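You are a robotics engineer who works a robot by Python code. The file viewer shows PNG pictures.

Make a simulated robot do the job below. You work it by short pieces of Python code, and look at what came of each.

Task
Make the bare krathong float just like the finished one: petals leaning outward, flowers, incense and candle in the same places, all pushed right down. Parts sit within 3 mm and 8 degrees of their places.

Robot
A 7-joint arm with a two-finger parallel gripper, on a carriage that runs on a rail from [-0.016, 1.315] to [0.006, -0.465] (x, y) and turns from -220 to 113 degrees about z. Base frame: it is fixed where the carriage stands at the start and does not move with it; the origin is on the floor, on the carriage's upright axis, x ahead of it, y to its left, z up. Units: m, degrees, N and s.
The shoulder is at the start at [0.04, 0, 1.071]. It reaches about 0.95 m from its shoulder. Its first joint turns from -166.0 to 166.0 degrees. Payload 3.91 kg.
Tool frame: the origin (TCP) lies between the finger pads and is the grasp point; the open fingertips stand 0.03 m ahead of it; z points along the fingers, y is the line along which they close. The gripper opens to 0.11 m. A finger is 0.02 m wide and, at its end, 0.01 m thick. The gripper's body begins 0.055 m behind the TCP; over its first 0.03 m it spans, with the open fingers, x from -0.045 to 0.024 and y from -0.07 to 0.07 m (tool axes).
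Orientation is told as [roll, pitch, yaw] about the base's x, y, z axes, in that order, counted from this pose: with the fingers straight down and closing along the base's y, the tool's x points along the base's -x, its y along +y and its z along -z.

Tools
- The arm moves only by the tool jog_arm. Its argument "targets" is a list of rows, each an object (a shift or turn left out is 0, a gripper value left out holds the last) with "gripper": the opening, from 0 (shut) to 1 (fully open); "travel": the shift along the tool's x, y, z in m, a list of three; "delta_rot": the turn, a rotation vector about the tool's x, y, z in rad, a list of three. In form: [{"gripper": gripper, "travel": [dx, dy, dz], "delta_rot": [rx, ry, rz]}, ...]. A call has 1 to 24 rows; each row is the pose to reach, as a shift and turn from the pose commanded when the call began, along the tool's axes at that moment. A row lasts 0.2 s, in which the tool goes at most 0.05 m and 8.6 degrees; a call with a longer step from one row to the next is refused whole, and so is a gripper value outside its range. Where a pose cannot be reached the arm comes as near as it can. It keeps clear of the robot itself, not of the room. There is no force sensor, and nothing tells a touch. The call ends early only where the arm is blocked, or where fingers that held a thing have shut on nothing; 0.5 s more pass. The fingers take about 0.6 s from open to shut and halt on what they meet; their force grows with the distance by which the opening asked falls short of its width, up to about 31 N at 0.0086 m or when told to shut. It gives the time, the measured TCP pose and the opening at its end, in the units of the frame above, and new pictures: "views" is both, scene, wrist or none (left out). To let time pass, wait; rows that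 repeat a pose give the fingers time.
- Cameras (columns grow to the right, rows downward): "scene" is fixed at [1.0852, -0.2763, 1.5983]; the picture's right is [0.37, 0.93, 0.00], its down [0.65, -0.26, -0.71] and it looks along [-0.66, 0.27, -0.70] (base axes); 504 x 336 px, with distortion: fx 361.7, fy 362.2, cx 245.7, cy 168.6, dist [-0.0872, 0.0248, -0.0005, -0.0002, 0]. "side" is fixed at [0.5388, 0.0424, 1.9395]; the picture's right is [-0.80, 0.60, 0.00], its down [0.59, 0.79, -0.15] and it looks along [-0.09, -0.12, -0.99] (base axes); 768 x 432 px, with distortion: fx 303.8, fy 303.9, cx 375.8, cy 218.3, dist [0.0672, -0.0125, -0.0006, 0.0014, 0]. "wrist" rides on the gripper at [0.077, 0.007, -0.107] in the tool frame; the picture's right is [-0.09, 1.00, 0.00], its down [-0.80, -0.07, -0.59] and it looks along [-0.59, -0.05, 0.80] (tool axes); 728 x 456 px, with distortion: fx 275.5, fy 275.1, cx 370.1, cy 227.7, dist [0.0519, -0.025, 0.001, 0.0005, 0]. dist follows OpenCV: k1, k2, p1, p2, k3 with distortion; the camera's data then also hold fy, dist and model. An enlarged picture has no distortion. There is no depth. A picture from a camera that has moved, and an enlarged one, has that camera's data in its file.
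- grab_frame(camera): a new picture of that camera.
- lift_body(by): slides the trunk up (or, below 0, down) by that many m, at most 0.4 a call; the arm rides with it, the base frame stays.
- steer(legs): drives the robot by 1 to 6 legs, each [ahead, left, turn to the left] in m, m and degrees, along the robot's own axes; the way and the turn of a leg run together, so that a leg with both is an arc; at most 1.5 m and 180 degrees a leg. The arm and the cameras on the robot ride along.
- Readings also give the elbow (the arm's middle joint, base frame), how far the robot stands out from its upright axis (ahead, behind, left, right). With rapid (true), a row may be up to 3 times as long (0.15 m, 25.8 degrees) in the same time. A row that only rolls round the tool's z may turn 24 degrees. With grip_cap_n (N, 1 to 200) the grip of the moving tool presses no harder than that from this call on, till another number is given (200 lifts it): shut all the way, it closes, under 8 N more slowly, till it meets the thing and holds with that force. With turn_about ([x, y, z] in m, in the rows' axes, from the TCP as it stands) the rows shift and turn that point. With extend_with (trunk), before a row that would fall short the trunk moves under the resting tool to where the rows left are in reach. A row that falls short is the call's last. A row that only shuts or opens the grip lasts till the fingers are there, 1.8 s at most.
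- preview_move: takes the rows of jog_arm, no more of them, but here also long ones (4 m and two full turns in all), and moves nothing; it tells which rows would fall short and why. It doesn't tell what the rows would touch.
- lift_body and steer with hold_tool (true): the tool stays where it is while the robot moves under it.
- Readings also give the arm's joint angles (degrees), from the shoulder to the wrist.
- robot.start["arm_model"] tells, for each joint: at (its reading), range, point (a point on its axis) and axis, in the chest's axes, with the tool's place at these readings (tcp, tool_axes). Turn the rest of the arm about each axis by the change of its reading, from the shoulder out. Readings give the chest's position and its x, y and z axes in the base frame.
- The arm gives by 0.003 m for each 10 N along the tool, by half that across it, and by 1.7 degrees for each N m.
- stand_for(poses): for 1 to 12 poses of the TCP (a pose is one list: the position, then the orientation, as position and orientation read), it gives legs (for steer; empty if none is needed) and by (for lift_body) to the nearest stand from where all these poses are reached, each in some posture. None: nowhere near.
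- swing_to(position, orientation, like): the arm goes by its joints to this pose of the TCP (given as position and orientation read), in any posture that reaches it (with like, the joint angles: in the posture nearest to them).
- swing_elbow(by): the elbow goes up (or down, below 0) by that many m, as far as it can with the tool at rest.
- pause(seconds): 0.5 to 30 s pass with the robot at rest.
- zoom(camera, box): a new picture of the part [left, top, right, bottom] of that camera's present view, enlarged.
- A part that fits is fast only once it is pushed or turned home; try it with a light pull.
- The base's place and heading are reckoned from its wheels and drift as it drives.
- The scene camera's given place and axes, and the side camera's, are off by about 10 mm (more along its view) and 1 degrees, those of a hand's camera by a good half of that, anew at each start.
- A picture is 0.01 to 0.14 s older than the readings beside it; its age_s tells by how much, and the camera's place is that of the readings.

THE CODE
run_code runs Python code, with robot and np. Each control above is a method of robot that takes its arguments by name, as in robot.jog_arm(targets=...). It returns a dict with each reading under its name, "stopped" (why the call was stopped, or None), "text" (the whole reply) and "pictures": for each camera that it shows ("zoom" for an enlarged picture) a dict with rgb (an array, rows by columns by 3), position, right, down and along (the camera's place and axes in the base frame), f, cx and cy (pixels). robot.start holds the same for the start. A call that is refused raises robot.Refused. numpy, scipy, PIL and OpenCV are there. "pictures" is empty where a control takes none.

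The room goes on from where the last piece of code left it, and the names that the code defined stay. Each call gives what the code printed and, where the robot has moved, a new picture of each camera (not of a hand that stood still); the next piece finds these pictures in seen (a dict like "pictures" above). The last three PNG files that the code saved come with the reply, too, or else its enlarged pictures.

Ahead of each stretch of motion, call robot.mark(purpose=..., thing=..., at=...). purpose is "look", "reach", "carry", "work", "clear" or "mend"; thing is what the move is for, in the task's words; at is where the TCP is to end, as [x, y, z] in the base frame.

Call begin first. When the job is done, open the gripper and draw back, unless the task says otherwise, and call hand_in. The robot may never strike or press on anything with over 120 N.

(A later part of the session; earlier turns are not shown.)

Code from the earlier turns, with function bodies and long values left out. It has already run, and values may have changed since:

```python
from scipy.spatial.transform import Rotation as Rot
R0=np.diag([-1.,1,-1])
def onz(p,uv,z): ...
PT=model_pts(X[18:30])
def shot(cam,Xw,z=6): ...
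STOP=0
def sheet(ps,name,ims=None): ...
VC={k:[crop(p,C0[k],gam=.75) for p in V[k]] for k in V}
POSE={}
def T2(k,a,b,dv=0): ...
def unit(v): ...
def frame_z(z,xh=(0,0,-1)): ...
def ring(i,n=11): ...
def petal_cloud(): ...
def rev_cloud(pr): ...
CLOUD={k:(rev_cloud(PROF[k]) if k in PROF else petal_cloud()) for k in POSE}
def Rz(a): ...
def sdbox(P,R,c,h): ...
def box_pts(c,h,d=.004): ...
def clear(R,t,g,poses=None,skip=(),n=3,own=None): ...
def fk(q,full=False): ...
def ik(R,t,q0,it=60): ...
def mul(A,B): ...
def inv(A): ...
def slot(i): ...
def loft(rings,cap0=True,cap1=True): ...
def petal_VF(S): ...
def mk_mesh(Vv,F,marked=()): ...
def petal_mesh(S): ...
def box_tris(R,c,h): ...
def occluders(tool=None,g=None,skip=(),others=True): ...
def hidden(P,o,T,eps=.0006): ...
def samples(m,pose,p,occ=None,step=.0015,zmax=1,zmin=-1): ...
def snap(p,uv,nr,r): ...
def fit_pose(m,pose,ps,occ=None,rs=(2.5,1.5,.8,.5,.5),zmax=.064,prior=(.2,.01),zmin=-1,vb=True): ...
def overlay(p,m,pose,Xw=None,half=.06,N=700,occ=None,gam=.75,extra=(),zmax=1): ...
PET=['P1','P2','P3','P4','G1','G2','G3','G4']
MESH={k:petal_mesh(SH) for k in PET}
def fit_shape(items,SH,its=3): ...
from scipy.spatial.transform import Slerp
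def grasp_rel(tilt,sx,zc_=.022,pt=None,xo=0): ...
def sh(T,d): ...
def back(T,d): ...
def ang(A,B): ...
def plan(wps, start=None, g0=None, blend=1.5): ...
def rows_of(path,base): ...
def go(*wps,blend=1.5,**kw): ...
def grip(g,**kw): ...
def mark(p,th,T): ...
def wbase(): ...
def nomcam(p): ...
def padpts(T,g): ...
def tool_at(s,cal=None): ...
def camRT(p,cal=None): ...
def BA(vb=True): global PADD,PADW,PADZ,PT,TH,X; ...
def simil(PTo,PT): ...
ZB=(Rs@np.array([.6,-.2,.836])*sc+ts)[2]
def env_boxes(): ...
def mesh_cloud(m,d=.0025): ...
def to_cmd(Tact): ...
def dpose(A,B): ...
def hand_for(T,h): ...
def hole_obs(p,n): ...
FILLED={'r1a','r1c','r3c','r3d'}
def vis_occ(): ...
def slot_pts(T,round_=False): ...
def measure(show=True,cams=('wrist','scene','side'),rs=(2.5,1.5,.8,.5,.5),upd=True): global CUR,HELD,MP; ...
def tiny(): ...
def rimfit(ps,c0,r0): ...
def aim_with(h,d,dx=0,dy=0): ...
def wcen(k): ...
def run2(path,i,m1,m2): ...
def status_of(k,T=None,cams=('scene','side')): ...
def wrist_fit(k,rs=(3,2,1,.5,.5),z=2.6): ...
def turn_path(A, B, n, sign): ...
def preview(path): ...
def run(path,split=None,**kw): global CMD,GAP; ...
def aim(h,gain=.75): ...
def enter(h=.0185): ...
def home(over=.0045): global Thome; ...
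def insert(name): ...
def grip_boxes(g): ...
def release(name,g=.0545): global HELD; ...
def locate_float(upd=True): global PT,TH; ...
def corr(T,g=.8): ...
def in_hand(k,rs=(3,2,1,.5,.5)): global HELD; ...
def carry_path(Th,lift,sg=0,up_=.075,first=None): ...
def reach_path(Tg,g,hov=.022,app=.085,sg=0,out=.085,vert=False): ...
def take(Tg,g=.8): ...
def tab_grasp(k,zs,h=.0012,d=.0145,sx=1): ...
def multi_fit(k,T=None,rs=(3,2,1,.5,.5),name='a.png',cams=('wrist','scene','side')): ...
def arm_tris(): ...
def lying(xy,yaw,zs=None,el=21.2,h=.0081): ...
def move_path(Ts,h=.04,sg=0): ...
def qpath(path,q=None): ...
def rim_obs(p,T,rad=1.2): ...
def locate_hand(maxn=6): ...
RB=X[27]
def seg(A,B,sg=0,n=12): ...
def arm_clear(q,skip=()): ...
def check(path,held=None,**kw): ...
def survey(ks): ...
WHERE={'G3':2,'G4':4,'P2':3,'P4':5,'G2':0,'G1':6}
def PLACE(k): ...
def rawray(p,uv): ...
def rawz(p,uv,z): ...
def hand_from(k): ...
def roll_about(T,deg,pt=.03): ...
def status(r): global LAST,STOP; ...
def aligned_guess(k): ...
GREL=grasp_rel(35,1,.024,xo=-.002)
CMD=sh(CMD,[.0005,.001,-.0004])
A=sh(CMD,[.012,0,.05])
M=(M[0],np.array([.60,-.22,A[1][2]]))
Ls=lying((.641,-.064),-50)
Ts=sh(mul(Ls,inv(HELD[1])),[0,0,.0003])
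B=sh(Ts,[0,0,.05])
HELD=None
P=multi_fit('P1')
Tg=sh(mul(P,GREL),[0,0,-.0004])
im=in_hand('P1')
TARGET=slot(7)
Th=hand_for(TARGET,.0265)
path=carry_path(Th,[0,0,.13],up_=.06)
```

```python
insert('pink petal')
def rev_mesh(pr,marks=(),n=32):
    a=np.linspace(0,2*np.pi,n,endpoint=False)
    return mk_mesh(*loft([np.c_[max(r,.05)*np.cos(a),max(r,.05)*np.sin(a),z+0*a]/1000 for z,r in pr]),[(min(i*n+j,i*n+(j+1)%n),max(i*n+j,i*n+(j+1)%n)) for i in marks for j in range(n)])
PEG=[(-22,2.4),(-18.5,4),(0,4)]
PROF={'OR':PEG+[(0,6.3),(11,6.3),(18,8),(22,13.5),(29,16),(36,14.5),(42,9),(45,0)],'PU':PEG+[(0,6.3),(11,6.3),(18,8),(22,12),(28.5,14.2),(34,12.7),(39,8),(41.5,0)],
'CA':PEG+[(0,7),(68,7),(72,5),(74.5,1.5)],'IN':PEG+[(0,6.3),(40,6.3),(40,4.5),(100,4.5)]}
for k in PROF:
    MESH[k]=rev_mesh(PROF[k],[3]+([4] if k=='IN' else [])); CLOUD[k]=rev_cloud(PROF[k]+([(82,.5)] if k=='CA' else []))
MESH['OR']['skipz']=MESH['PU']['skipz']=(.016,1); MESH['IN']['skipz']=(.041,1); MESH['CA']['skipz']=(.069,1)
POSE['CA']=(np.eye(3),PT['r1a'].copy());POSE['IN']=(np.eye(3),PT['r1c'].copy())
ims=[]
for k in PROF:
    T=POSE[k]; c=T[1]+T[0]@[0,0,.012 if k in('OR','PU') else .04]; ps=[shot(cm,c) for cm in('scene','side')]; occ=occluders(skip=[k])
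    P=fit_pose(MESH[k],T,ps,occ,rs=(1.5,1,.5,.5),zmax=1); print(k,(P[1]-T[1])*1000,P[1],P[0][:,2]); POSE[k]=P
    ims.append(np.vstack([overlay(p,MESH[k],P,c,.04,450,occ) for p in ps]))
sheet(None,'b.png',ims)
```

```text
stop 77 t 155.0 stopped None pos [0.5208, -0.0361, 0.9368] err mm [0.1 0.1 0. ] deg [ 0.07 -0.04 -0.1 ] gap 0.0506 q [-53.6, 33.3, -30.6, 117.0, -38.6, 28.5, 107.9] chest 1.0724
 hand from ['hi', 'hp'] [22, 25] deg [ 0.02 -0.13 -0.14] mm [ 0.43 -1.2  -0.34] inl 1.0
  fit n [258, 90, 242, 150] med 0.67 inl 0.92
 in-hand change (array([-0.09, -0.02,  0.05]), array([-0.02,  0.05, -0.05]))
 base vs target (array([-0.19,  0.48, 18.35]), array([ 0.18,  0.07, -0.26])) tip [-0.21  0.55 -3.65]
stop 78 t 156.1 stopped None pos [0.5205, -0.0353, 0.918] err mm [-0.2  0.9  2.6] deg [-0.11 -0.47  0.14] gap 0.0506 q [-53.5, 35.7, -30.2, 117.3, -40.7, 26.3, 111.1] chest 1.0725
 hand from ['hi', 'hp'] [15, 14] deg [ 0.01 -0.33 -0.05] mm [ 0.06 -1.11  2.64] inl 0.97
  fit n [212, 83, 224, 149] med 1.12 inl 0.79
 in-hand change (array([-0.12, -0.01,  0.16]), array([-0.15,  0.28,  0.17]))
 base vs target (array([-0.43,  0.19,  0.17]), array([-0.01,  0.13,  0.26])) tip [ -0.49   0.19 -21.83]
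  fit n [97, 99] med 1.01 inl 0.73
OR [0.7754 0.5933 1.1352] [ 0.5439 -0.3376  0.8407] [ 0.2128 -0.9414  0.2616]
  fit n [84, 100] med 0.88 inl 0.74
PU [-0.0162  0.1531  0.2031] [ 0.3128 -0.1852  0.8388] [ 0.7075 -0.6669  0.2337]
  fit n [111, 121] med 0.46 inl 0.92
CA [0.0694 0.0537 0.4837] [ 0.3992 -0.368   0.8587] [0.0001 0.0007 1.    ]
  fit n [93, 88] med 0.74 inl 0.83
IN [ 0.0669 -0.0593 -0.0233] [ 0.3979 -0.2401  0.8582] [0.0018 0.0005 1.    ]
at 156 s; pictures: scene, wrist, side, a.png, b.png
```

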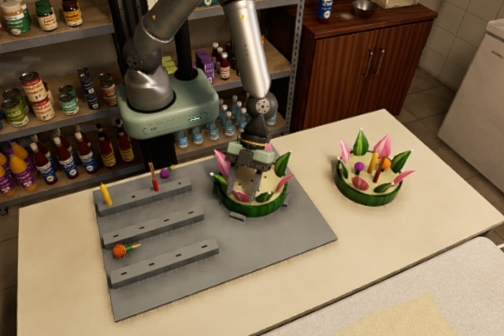

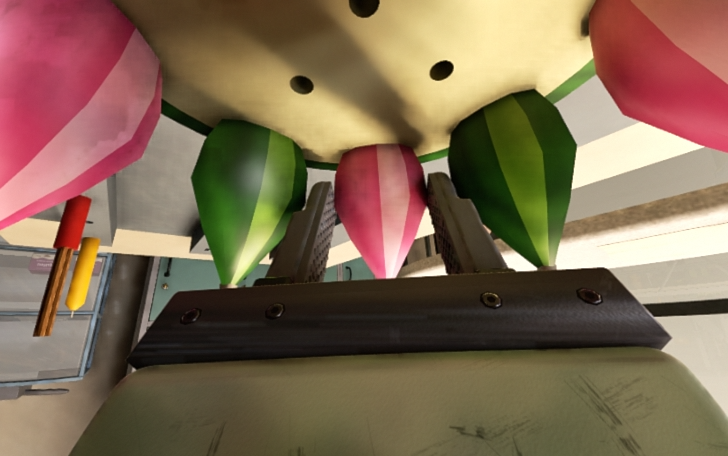

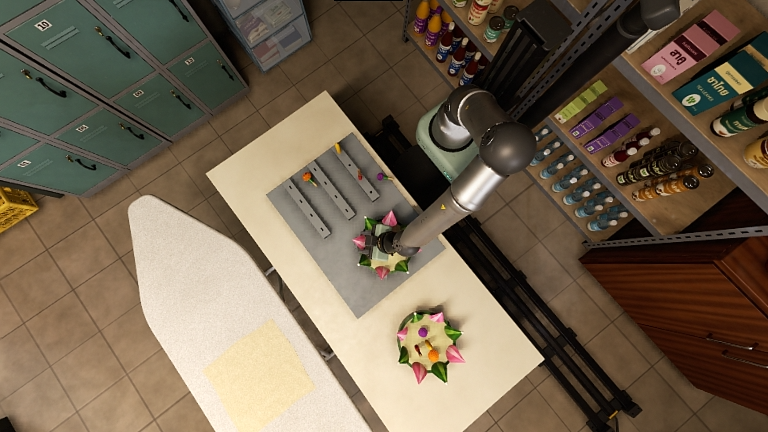

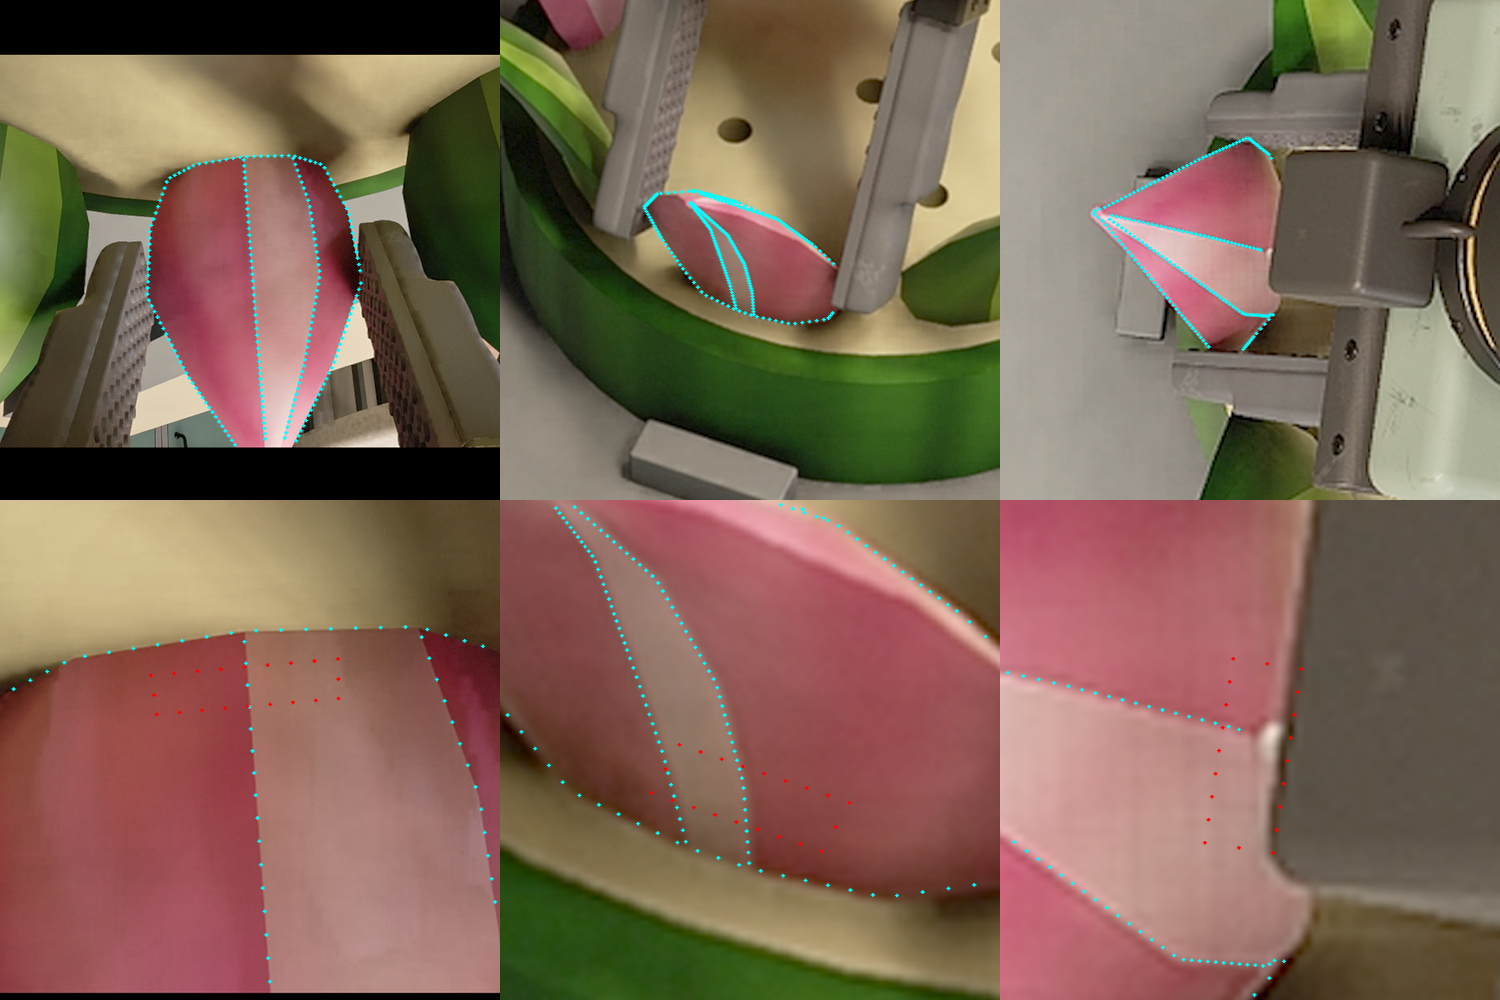

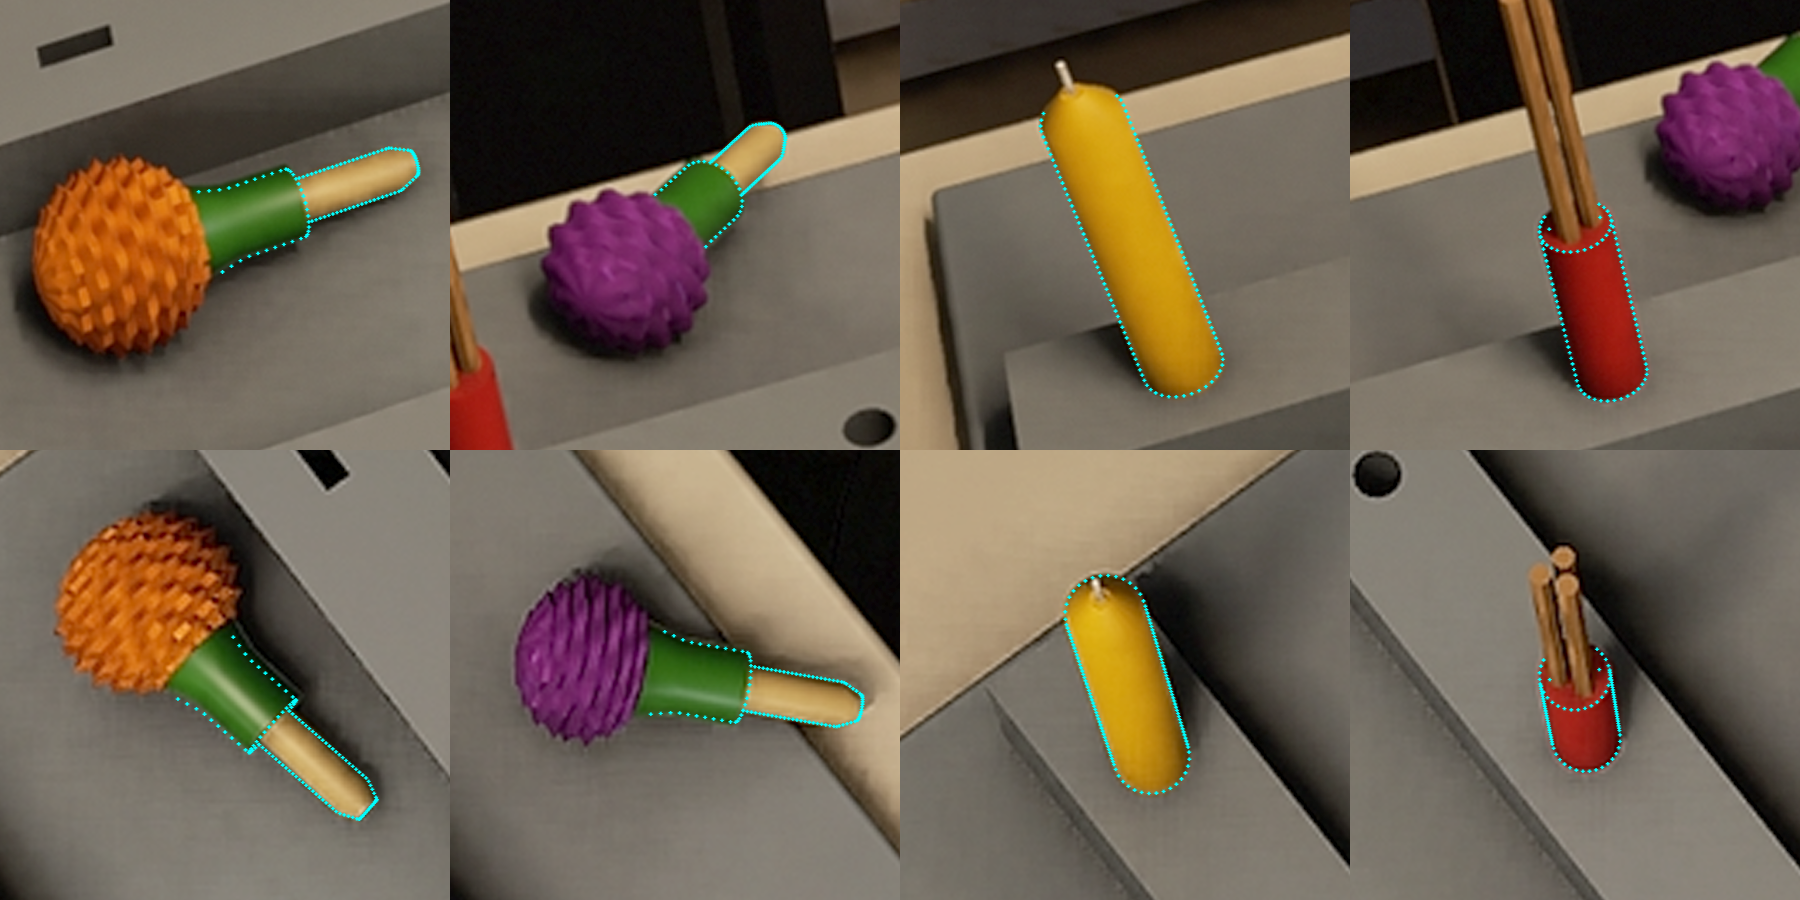

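```python
POSE['P1']=slot(7); FILLED.add('s7')
PROF={'OR':PEG+[(0,6),(11,6),(17,7.7),(21,12.8),(25,15.2),(29.5,16),(35,14.8),(41,9.8),(44.3,3)],'PU':PEG+[(0,6),(11,6),(18,7.7),(22,12),(25,13.8),(29,14.2),(34,12.7),(39,8),(41.3,3)],
'CA':PEG+[(0,7),(68,7),(72,5),(74.5,1.5)],'IN':PEG+[(0,6.05),(40,6.05),(40,4.5),(100,4.5)]}
for k in PROF:
    MESH[k]=rev_mesh(PROF[k],[3]+([4] if k=='IN' else [])); CLOUD[k]=rev_cloud(PROF[k]+([(82,.5)] if k=='CA' else []))
MESH['IN']['skipz']=(.041,1); MESH['CA']['skipz']=(.069,1)
for k,h,t in (('OR',((290,283),(957,388)),((512,493),(1254,294))),('PU',((261,333),(1000,415)),((541,385),(1150,276)))):
    H,Tt=T2(k,*h)[0],T2(k,*t)[0]; z=unit(H-Tt); POSE[k]=(frame_z(z),Tt+z*.0218); print(H,H[2]-ZB)
ims=[]
for k in ('OR','PU'):
    T=POSE[k]; c=T[1]+T[0]@[0,0,.012]; ps=[shot(cm,c) for cm in('scene','side')]; occ=occluders(skip=[k])
    P=fit_pose(MESH[k],T,ps,occ,rs=(1.01,1.01,.7),zmax=1); print(k,(P[1]-T[1])*1000,P[1],P[0][:,2]); POSE[k]=(frame_z(P[0][:,2]),P[1])
    ims+=[overlay(p,MESH[k],P,c,.04,450,occ) for p in ps]
sheet(None,'b.png',ims)
print('wall x',[onz(VC['OR'][0],uv,PT['r2a'][2]) for uv in((286,57),(560,391))],PT['r2a'])
HC=np.array([0,0,.0297])
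for tilt in (28,34):
    G=grasp_rel(tilt,1,.022,pt=HC); print(tilt,'pick',clear(*mul(sh(POSE['OR'],[.016,0,0]),G),.04,skip=['OR'],n=6),clear(*mul(POSE['PU'],G),.04,skip=['PU','IN'],n=6))
    for az in range(-180,180,22):
        po=dict(POSE); a=clear(*mul((Rz(np.radians(az)),PT['ho']),G),.036,po,skip=['OR'],n=1)
        po['OR']=(np.eye(3),PT['ho']); po['IN']=(np.eye(3),PT['hi']); print('  ',az,a,clear(*mul((Rz(np.radians(az)),PT['hp']),G),.034,po,skip=['PU'],n=1))
```

```text
[ 0.5483 -0.3671  0.8467] 0.013817178964741772
[ 0.3331 -0.2047  0.8453] 0.01240254626095727
  fit n [156, 141] med 1.96 inl 0.5
OR [0.0631 0.0424 0.6503] [ 0.5432 -0.3378  0.8402] [ 0.1813 -0.9487  0.259 ]
  fit n [129, 149] med 1.34 inl 0.61
PU [0.084  0.1002 0.0882] [ 0.3127 -0.185   0.8386] [ 0.7121 -0.6629  0.2313]
wall x [array([ 0.5254, -0.3963,  0.8582]), array([ 0.5223, -0.3192,  0.8582])] [ 0.5091 -0.3669  0.8582]
28 pick [(-2.1, 'fin+', 'rack3'), (1.9, 'tip+', 'board'), (1.9, 'tip-', 'board'), (2.6, 'tip+', 'rack3'), (9.4, 'tip-', 'rack2'), (10.4, 'fin-', 'rack2')] [(-0.5, 'tip+', 'board'), (-0.5, 'tip-', 'board'), (3.2, 'fin+', 'rack1'), (7.0, 'box', 'rack1'), (12.7, 'tip+', 'table'), (12.7, 'tip-', 'table')]
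   -180 [(6.2, 'tip-', 'G3')] [(-5.2, 'body', 'IN')]
   -158 [(6.6, 'tip-', 'G3')] [(-10.0, 'body', 'IN')]
   -136 [(8.8, 'fin-', 'G3')] [(-10.0, 'body', 'IN')]
   -114 [(15.3, 'body', 'G3')] [(-10.0, 'body', 'IN')]
   -92 [(17.9, 'tip+', 'float')] [(-5.4, 'body', 'IN')]
   -70 [(14.4, 'body', 'P2')] [(2.4, 'body', 'IN')]
   -48 [(9.3, 'fin+', 'G3')] [(10.1, 'tip-', 'G1')]
   -26 [(7.0, 'tip+', 'G3')] [(7.0, 'tip-', 'G1')]
   -4 [(5.9, 'tip+', 'G3')] [(7.6, 'tip-', 'G1')]
   18 [(6.6, 'tip+', 'G3')] [(6.8, 'tip-', 'G1')]
   40 [(8.1, 'tip+', 'G3')] [(8.6, 'fin-', 'G1')]
   62 [(14.4, 'tip+', 'G3')] [(14.5, 'body', 'G1')]
   84 [(16.2, 'cam', 'G1')] [(17.9, 'tip+', 'float')]
   106 [(17.9, 'tip+', 'float')] [(13.7, 'body', 'P1')]
   128 [(10.6, 'tip-', 'G3')] [(10.8, 'fin+', 'G1')]
   150 [(6.6, 'tip-', 'G3')] [(6.0, 'body', 'IN')]
   172 [(7.0, 'tip-', 'G3')] [(-2.6, 'body', 'IN')]
34 pick [(-2.0, 'fin+', 'rack3'), (2.1, 'tip+', 'board'), (2.1, 'tip-', 'board'), (2.8, 'tip+', 'rack3'), (9.4, 'tip-', 'rack2'), (10.4, 'fin-', 'rack2')] [(-0.4, 'tip+', 'board'), (-0.4, 'tip-', 'board'), (5.3, 'fin+', 'rack1'), (12.8, 'tip+', 'table'), (12.8, 'tip-', 'table'), (13.8, 'tip+', 'rack1')]
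   -180 [(5.9, 'tip-', 'G3')] [(-5.3, 'body', 'IN')]
   -158 [(6.0, 'fin-', 'G3')] [(-11.6, 'body', 'IN')]
   -136 [(7.0, 'fin-', 'G3')] [(-13.8, 'body', 'IN')]
   -114 [(7.4, 'body', 'G3')] [(-11.7, 'body', 'IN')]
   -92 [(10.3, 'body', 'G3')] [(-5.5, 'body', 'IN')]
   -70 [(7.3, 'body', 'P2')] [(3.8, 'body', 'IN')]
   -48 [(7.6, 'fin+', 'G3')] [(8.6, 'cam', 'P2')]
   -26 [(5.6, 'fin+', 'G3')] [(7.3, 'tip-', 'G1')]
   -4 [(5.7, 'tip+', 'G3')] [(7.4, 'tip-', 'G1')]
   18 [(6.8, 'tip+', 'G3')] [(7.2, 'tip-', 'G1')]
   40 [(8.3, 'tip+', 'G3')] [(6.9, 'fin-', 'G1')]
   62 [(7.8, 'cam', 'P4')] [(7.3, 'body', 'G1')]
   84 [(5.9, 'cam', 'G1')] [(10.0, 'body', 'G1')]
   106 [(17.5, 'tip+', 'float')] [(7.3, 'body', 'P1')]
   128 [(7.5, 'cam', 'P1')] [(8.9, 'body', 'G1')]
   150 [(6.8, 'tip-', 'G3')] [(6.1, 'fin+', 'G1')]
   172 [(6.9, 'tip-', 'G3')] [(-2.1, 'body', 'IN')]
at 156 s; pictures: b.png
```

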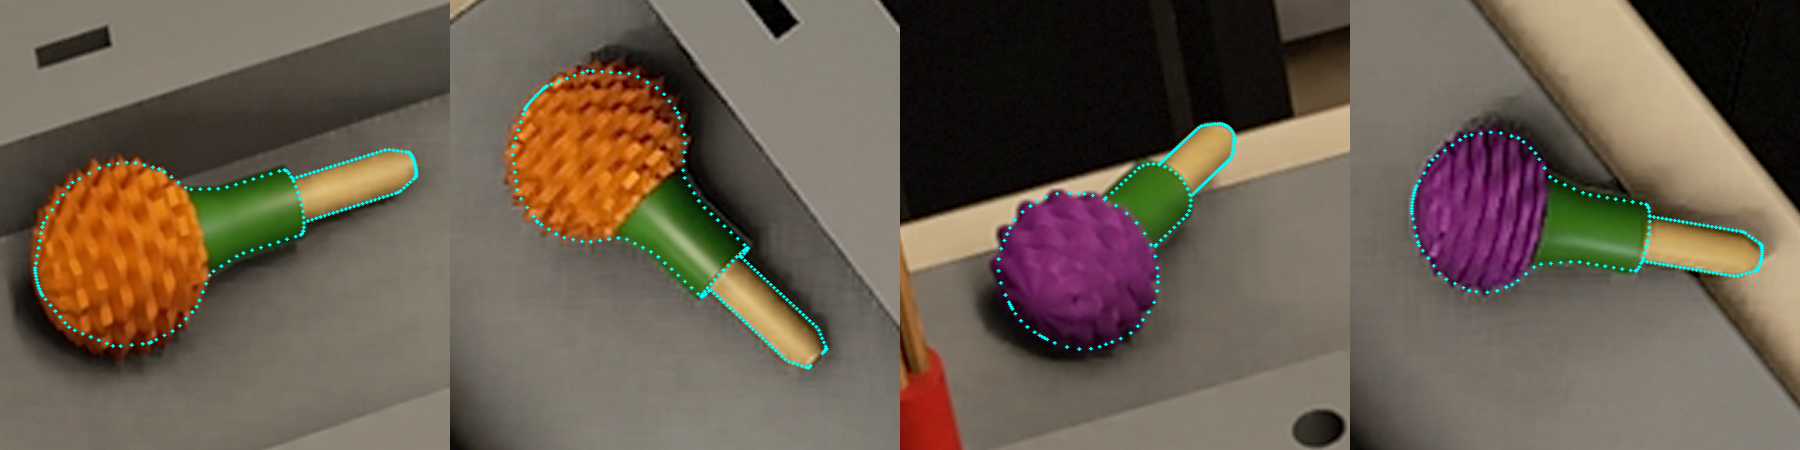

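```python
release('pink petal',.055)
Rv=Rz(RB-np.pi/2)@R0; Tg=(Rv,np.array([.5448,-.3402,ZB+.0035+.03])); print(clear(*Tg,.018,n=6))
path=reach_path(sh(Tg,[.003,.001,0]),.018,hov=.018,app=.13,out=.09); check(path,n=5); preview(path)
mark('reach','orange flower',Tg); run(path); survey(PET); locate_hand(); P=multi_fit('OR',rs=(2,1.01,1.01,.7))
```

```text
stop 79 t 156.9 stopped None pos [0.5213, -0.0354, 0.9162] err mm [ 0.6  0.8 -0.9] deg [-0.06  0.04  0.01] gap 0.0546 q [-52.9, 35.7, -29.7, 117.1, -40.3, 26.4, 110.4] chest 1.0722
[(1.2, 'tip+', 'OR'), (1.5, 'tip-', 'OR'), (2.1, 'tip-', 'rack2'), (3.2, 'tip+', 'board'), (3.2, 'tip-', 'board'), (5.2, 'fin-', 'rack2')]
rows 17 ik err 0.0 q [  6.  41. -17. 100.  16.  41.  58.] [((0.2, 0), ('tip+', 'G2')), ((0.6, 0), ('tip-', 'P1')), ((1.7, 0), ('tip-', 'G1')), ((2.3, 0), ('tip+', 'P1')), ((5.0, 16), ('tip+', 'OR')), ((5.1, 16), ('tip-', 'rack2')), ((5.8, 16), ('tip-', 'OR')), ((21.2, 16), ('tip+', 'board'))]
   arm (100, 'P2') max dq 8.0
every row is in reach
stop 80 t 160.7 stopped None pos [0.5477, -0.3384, 0.8833] err mm [-0.1  0.8 -1.1] deg [-0.2   0.1   0.04] gap 0.0175 q [6.2, 41.0, -16.7, 100.3, 16.3, 41.1, 58.4] chest 1.0723
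float shift mm [-1.68  1.61] deg -0.98 n 8 maxres 1.1
  fit n [204, 195] med 0.56 inl 0.95
P1 vs place (array([-0.12,  0.18,  0.11]), array([-0.  ,  1.12,  0.09]))
  fit n [189, 189] med 0.36 inl 0.99
P2 vs place (array([ 0.67, -0.52, -0.01]), array([0.11, 2.43, 0.16]))
  fit n [154, 194] med 0.52 inl 0.89
P3 vs place (array([0.11, 0.19, 0.05]), array([-0.04,  1.33,  0.14]))
  fit n [195, 189] med 0.38 inl 0.97
P4 vs place (array([ 0.31, -0.38,  0.2 ]), array([-0.06,  1.68, -1.8 ]))
  fit n [173, 182] med 0.43 inl 0.95
G1 vs place (array([ 0.07, -0.12, -0.03]), array([-0.19,  0.28, -4.1 ]))
  fit n [186, 185] med 0.51 inl 0.92
G2 vs place (array([0.39, 0.07, 0.15]), array([0.03, 2.02, 1.13]))
  fit n [184, 177] med 0.47 inl 0.97
G3 vs place (array([ 0.26,  0.22, -0.08]), array([-0.21,  1.  ,  2.41]))
  fit n [187, 188] med 0.36 inl 0.99
G4 vs place (array([ 0.41, -0.41,  0.19]), array([ 0.13,  1.52, -1.23]))
 hand from ['r2b', 'r3a', 'r3b', 'r1b'] [] deg [-0.18  0.05 -0.05] mm [-0.08 -0.83 -1.32] inl 1.0
  fit n [141, 75, 48] med 1.37 inl 0.59
OR vs expected (world mm) [0.1216 0.0216 0.888 ] [ 0.71 -0.15 -0.15] y [0.9845 0.1753 0.0007] z [ 0.169  -0.9503  0.2615]
at 161 s; pictures: scene, wrist, side, a.png
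```

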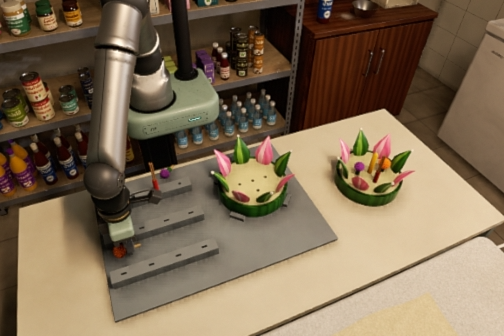

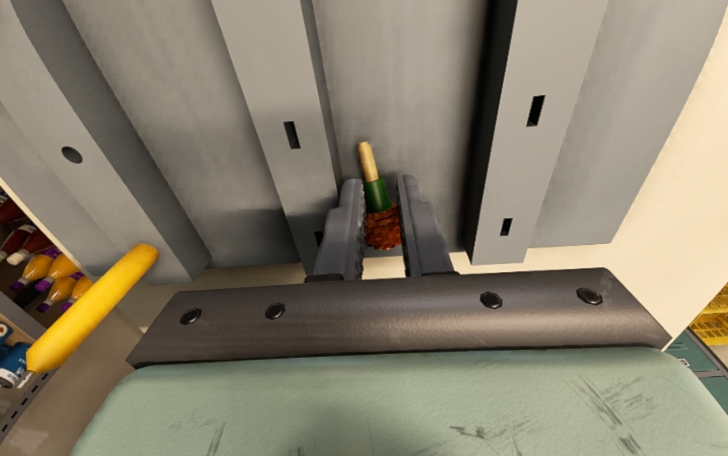

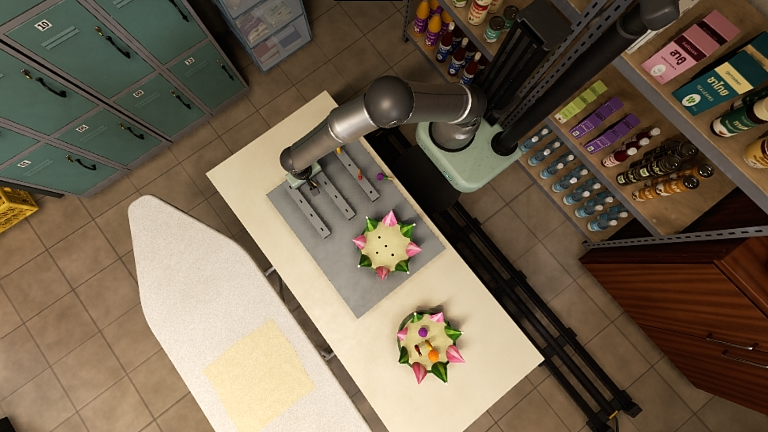

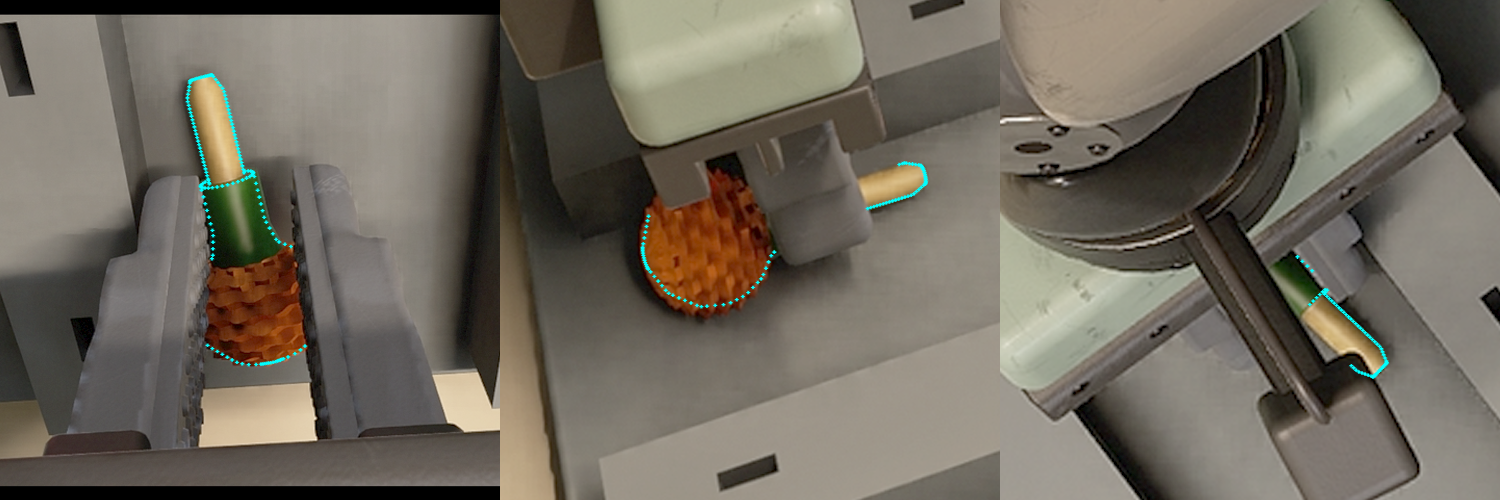

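```python
PROF['OR']=PEG+[(0,6),(11,6),(17,7.7),(21,13.8),(25,16.4),(29.5,17.2),(35,15.9),(41,10.5),(44.5,3)]; MESH['OR']=rev_mesh(PROF['OR'],[3]); CLOUD['OR']=rev_cloud(PROF['OR'])
MESH['OR']['skipz']=MESH['PU']['skipz']=(.016,1)
Tg2=corr(sh(Tg,[-.0005,.001,0]),.7)
run(plan([(back(Tg2,.015),None,.02),(Tg2,None,.04)],blend=.6)+[(Tg2[0],Tg2[1],0.)])
locate_hand(); P=multi_fit('OR',aligned_guess('OR'),rs=(3,2,1.01,1.01,.7))
```

```text
stop 81 t 162.3 stopped None pos [0.545, -0.3388, 0.867] err mm [ 0.6 -0.2 -0.3] deg [-0.2   0.1  -0.06] gap 0.0125 q [6.6, 42.3, -16.1, 101.0, 16.9, 39.0, 57.8] chest 1.0723
 hand from ['r2b', 'r3a', 'r3b', 'r1b'] [] deg [-0.17  0.01 -0.1 ] mm [-0.29 -1.23 -0.41] inl 1.0
  fit n [99, 27, 9] med 1.49 inl 0.56
OR vs expected (world mm) [ 0.002  -3.0067 -4.0921] [ 2.17 18.44 -0.08] y [ 0.9996 -0.0295  0.0024] z [-0.0293 -0.998  -0.0558]
at 162 s; pictures: scene, wrist, side, a.png
```

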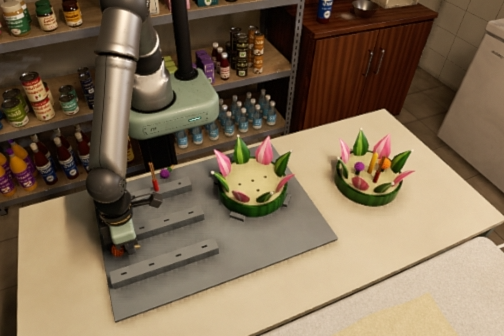

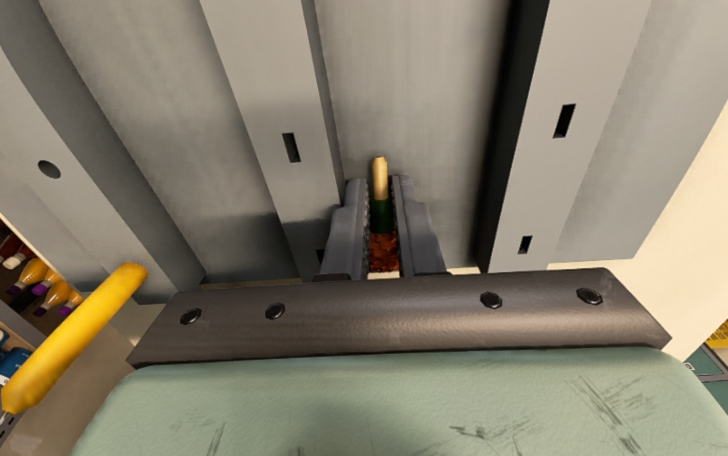

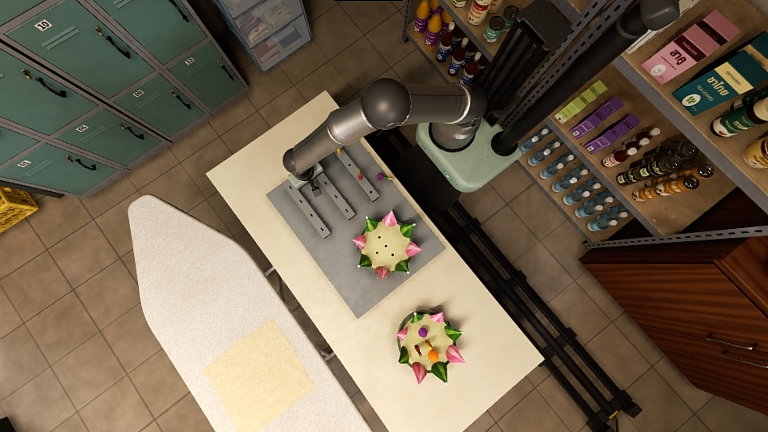

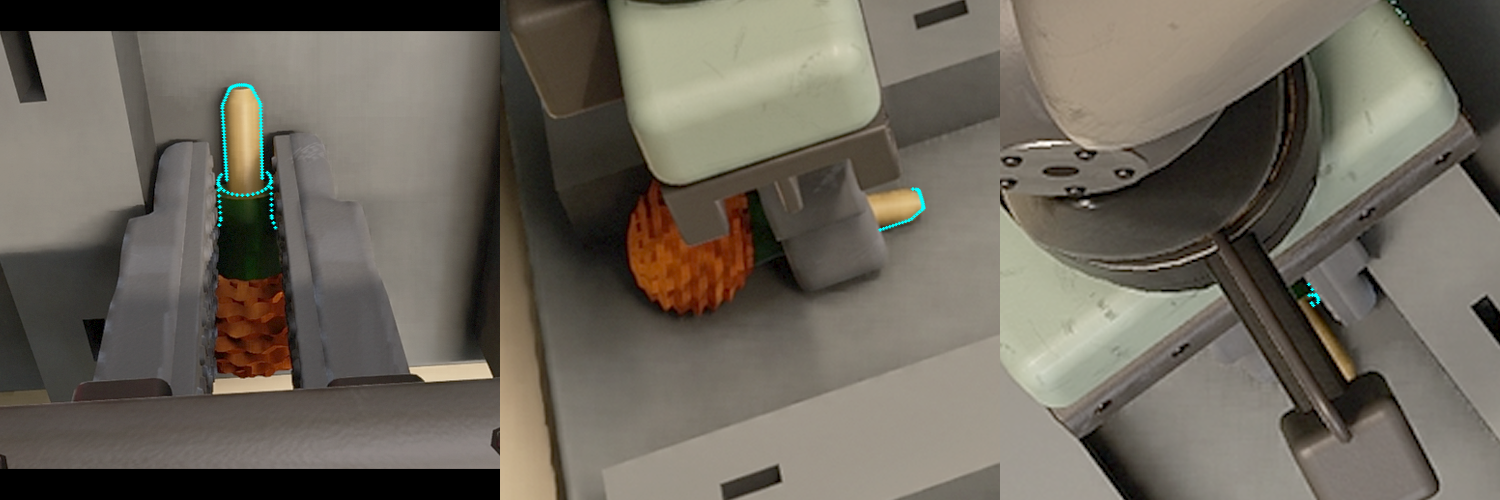

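```python
G0=sh(aligned_guess('OR'),[.0197,-.003,0]); Ts=sh(CMD,[.0197,0,0])
mark('carry','orange flower',Ts); run(plan([(sh(CMD,[.004,0,.002]),None,.04),(sh(Ts,[-.004,0,.002]),None,.05),(Ts,None,.03)],blend=.8)+[(Ts[0],Ts[1],.038)])
locate_hand(); del MESH['OR']['skipz']; P=multi_fit('OR',G0,rs=(3,2,1.01,1.01,.7)); print(P[1]+P[0]@HC)
```

```text
stop 82 t 163.6 stopped None pos [0.5624, -0.339, 0.8658] err mm [-1.7 -0.4 -1.5] deg [-0.2   0.2   0.03] gap 0.0377 q [6.2, 44.1, -16.3, 97.2, 16.9, 41.1, 58.9] chest 1.0723
 hand from ['r3b', 'r2b'] [] deg [ 0.01  0.   -0.01] mm [-1.87 -0.79 -0.49] inl 1.0
  fit n [150, 54, 22] med 1.95 inl 0.5
OR vs expected (world mm) [-1.5357  0.1643 -0.865 ] [ 1.17 -1.52 10.5 ] y [0.9828 0.0387 0.1805] z [-0.0149 -0.9579  0.2866]
[ 0.5618 -0.3691  0.8479]
at 164 s; pictures: scene, wrist, side, a.png
```

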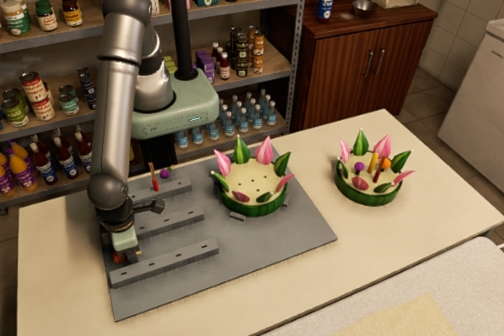

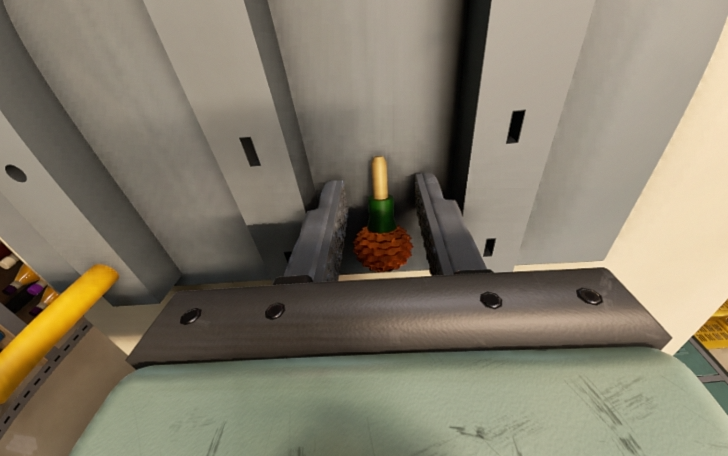

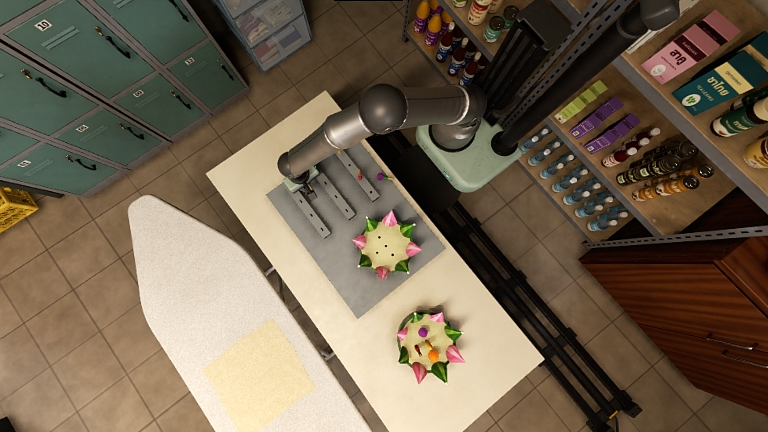

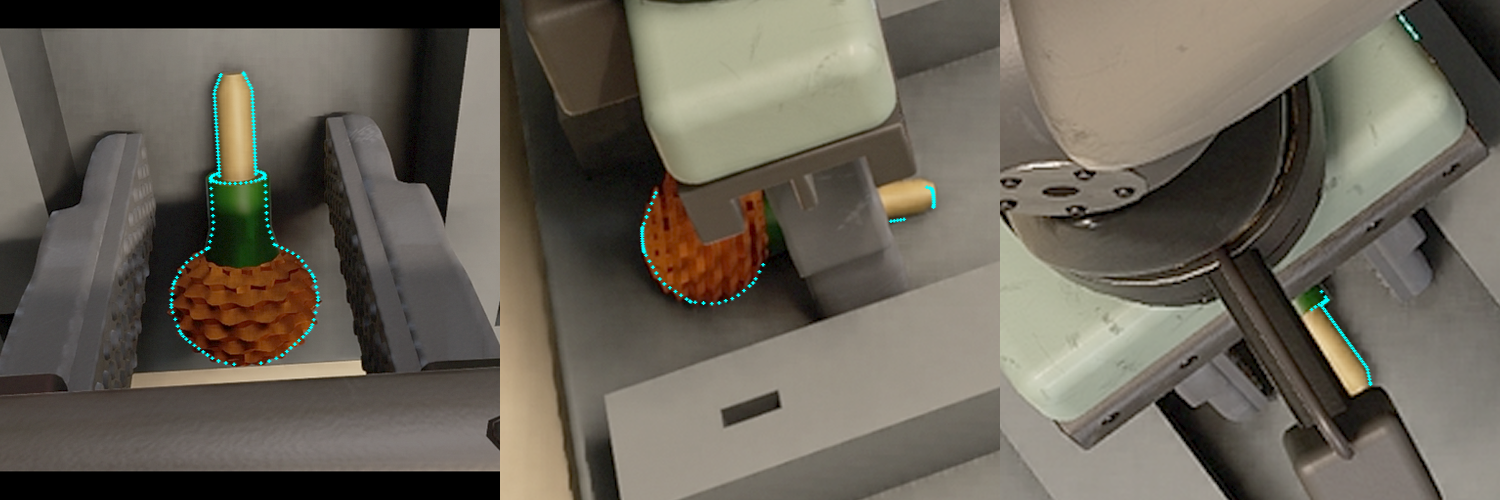

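```python
h=P[1]+P[0]@HC; h[2]=ZB+.0138; z=unit([P[0][0,2],P[0][1,2],0])*np.cos(np.radians(13.5))+np.array([0,0,np.sin(np.radians(13.5))]); POSE['OR']=(frame_z(z),h-z*HC[2])
GREL=grasp_rel(29,1,.022,pt=HC); Tg=mul(POSE['OR'],GREL); Tg2=corr(Tg,.7)
def pivot_path(A,B,n,zc_=.022,lift=0):
    a=A[1]+A[0][:,2]*zc_; b=B[1]+B[0][:,2]*zc_; sl=Slerp([0,1],Rot.from_matrix([A[0],B[0]])); out=[]
    for s in np.linspace(0,1,n+1)[1:]:
        R=sl(s).as_matrix(); out.append((R,a*(1-s)+b*s-R[:,2]*zc_+[0,0,lift*np.sin(np.pi*s)]))
    return out
path=plan([(T,None,.08) for T in pivot_path(CMD,Tg2,4,lift=.014)],blend=1); check(path,n=5)
mark('reach','orange flower',Tg); run(path); locate_hand(); P=multi_fit('OR',rs=(3,2,1.01,1.01,.7)); print(mul(inv(tool_at(STOP)),(P[0],P[1]+P[0]@HC))[1]*1000)
```

```text
rows 7 ik err 0.0 q [37. 61.  3. 74. 36. 79. 38.] [((0.5, 5), ('tip-', 'OR')), ((1.1, 6), ('tip+', 'board')), ((1.1, 6), ('tip-', 'board')), ((3.1, 5), ('tip+', 'OR')), ((8.2, 4), ('fin+', 'rack3')), ((8.3, 0), ('tip+', 'rack3')), ((10.7, 3), ('tip-', 'rack2'))]
   arm (88, 'board') max dq 7.0
stop 83 t 165.3 stopped None pos [0.5628, -0.3846, 0.8605] err mm [-0.   0.2 -1.4] deg [-0.2   0.   -0.11] gap 0.0377 q [36.9, 60.6, 2.4, 74.0, 36.3, 78.7, 37.9] chest 1.0723
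 hand from ['r2a', 'r3a', 'r2b', 'r3b', 'r1b'] [] deg [-0.86  0.11  0.05] mm [-0.96  0.05 -0.75] inl 0.94
  fit n [129, 142, 155] med 1.92 inl 0.52
OR vs expected (world mm) [-0.056  -0.0544  0.5821] [0.52 0.86 2.95] y [ 0.9986 -0.0127  0.0522] z [-0.0238 -0.9755  0.2185]
[ 0.2004 -0.6117 21.0771]
at 165 s; pictures: scene, wrist, side, a.png
```

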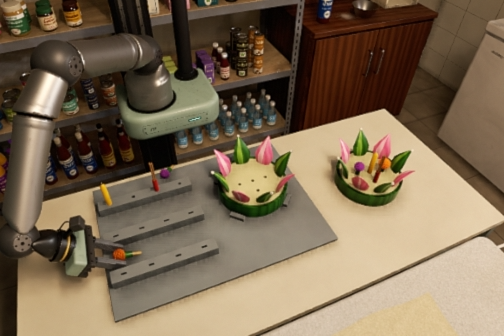

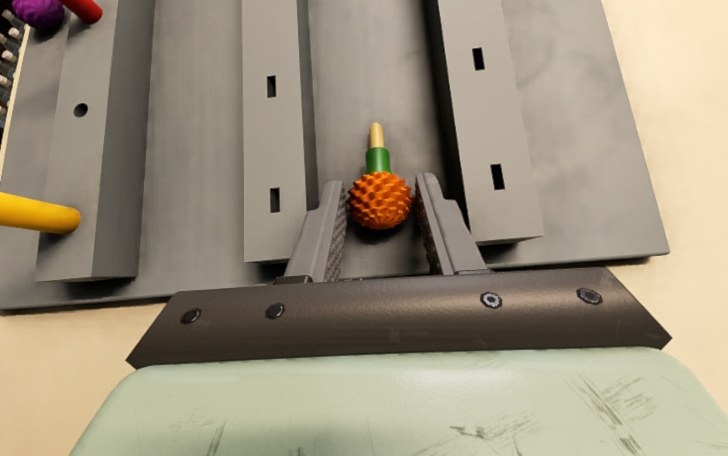

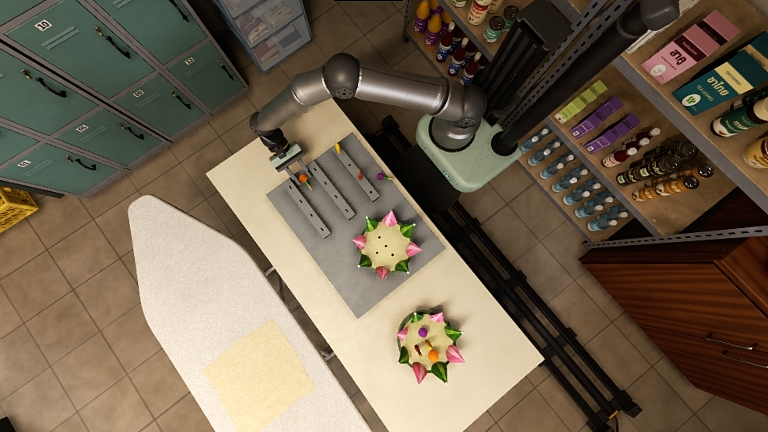

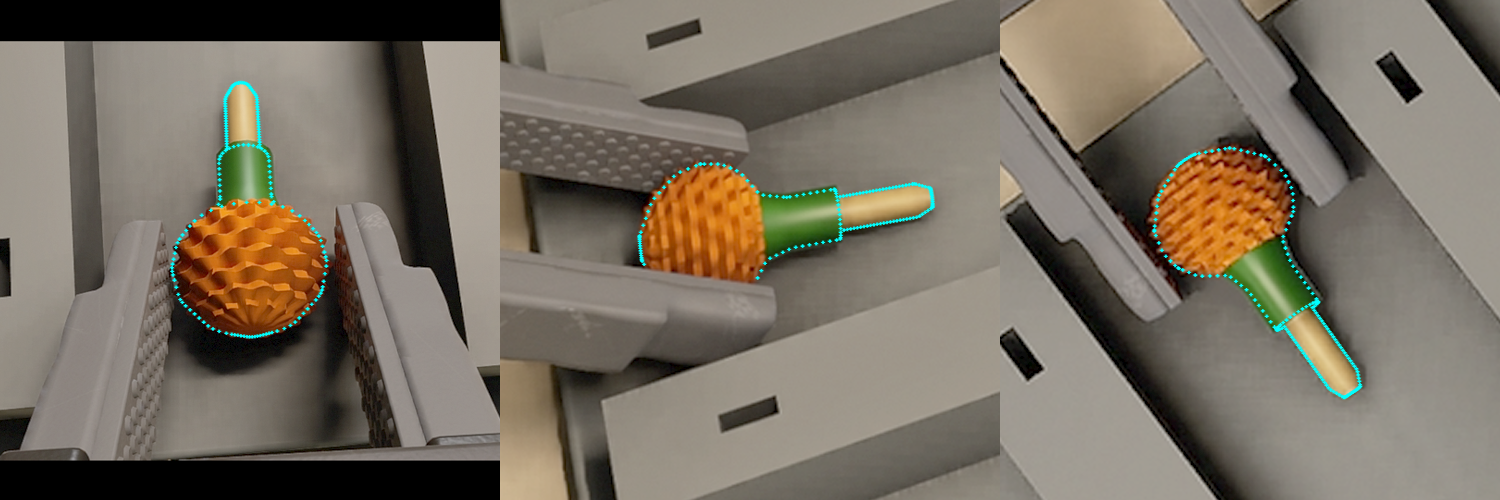

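```python
POSE['OR']=(frame_z(P[0][:,2]),P[1]); grip(0.); locate_hand(); P=multi_fit('OR',rs=(3,2,1.01,1.01,.7))
def canon(H):
    # fix the free spin of a round part: its y along the tool's y
    z=H[0][:,2]; y=unit(np.array([0,1.,0])-z*z[1]); return np.array([np.cross(y,z),y,z]).T,H[1]
HELD=('OR',canon(mul(inv(tool_at(STOP)),P))); print(dpose(HELD[1],inv(GREL)))
WHERE.update(OR='ho',PU='hp',IN='hi',CA='c')
for az in (-92,95):
    TARGET=(Rz(np.radians(az)),PT['ho'].copy()); Th=hand_for(TARGET,.027)
    path=carry_path(Th,[0,0.02,.15],up_=.085); check(path,HELD,gap=.03,n=4); print(clear(*hand_for(TARGET,0),.036,skip=['OR'],n=6))
```

```text
stop 84 t 165.9 stopped None pos [0.5625, -0.3847, 0.8604] err mm [-0.3  0.1 -1.5] deg [-0.1  -0.07 -0.08] gap 0.0282 q [37.0, 60.6, 2.5, 74.0, 36.4, 78.8, 37.8] chest 1.0723
 hand from ['r2a', 'r3a', 'r2b', 'r3b', 'r1b'] [] deg [ 0.08 -0.12 -0.14] mm [-1.05 -0.4  -1.27] inl 1.0
  fit n [111, 132, 138] med 1.86 inl 0.55
OR vs expected (world mm) [0.1813 0.0257 0.2347] [ 0.26 -0.45 -4.97] y [ 0.9953 -0.048  -0.0835] z [-0.028  -0.9736  0.2264]
(array([-1.59, -0.28,  0.6 ]), array([ 0.57,  0.34, -0.  ]))
rows 21 ik err 0.0 q [-41.  38.  -5.  96. -21.  67. 140.] [((4.9, 0), ('tip+', 'board')), ((4.9, 0), ('tip-', 'board')), ((8.5, 0), ('fin+', 'rack3')), ((9.5, 0), ('fin-', 'rack2')), ((13.0, 1), ('tip+', 'rack3')), ((14.4, 1), ('tip-', 'rack2')), ((27.8, 20), ('held', 'G3'))]
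   arm (91, 'board') max dq 13.0
[(17.0, 'tip+', 'float'), (17.4, 'tip-', 'float'), (17.4, 'body', 'G3'), (18.5, 'fin+', 'P3'), (19.4, 'fin-', 'P2'), (20.3, 'body', 'P3')]
rows 34 ik err 0.2926 q [-84.  65. -86. 126.  86. 100. 172.] [((5.1, 0), ('tip+', 'board')), ((5.1, 0), ('tip-', 'board')), ((8.5, 0), ('fin+', 'rack3')), ((9.5, 0), ('fin-', 'rack2')), ((13.0, 1), ('tip+', 'rack3')), ((14.4, 1), ('tip-', 'rack2')), ((27.7, 33), ('held', 'G3'))]
   arm (91, 'board') max dq 23.0
[(11.1, 'cam', 'G1'), (17.0, 'tip+', 'float'), (17.4, 'tip-', 'float'), (19.3, 'tip+', 'P2'), (19.3, 'tip-', 'P3'), (21.9, 'tip-', 'G3')]
at 166 s; pictures: scene, wrist, side, a.png
```

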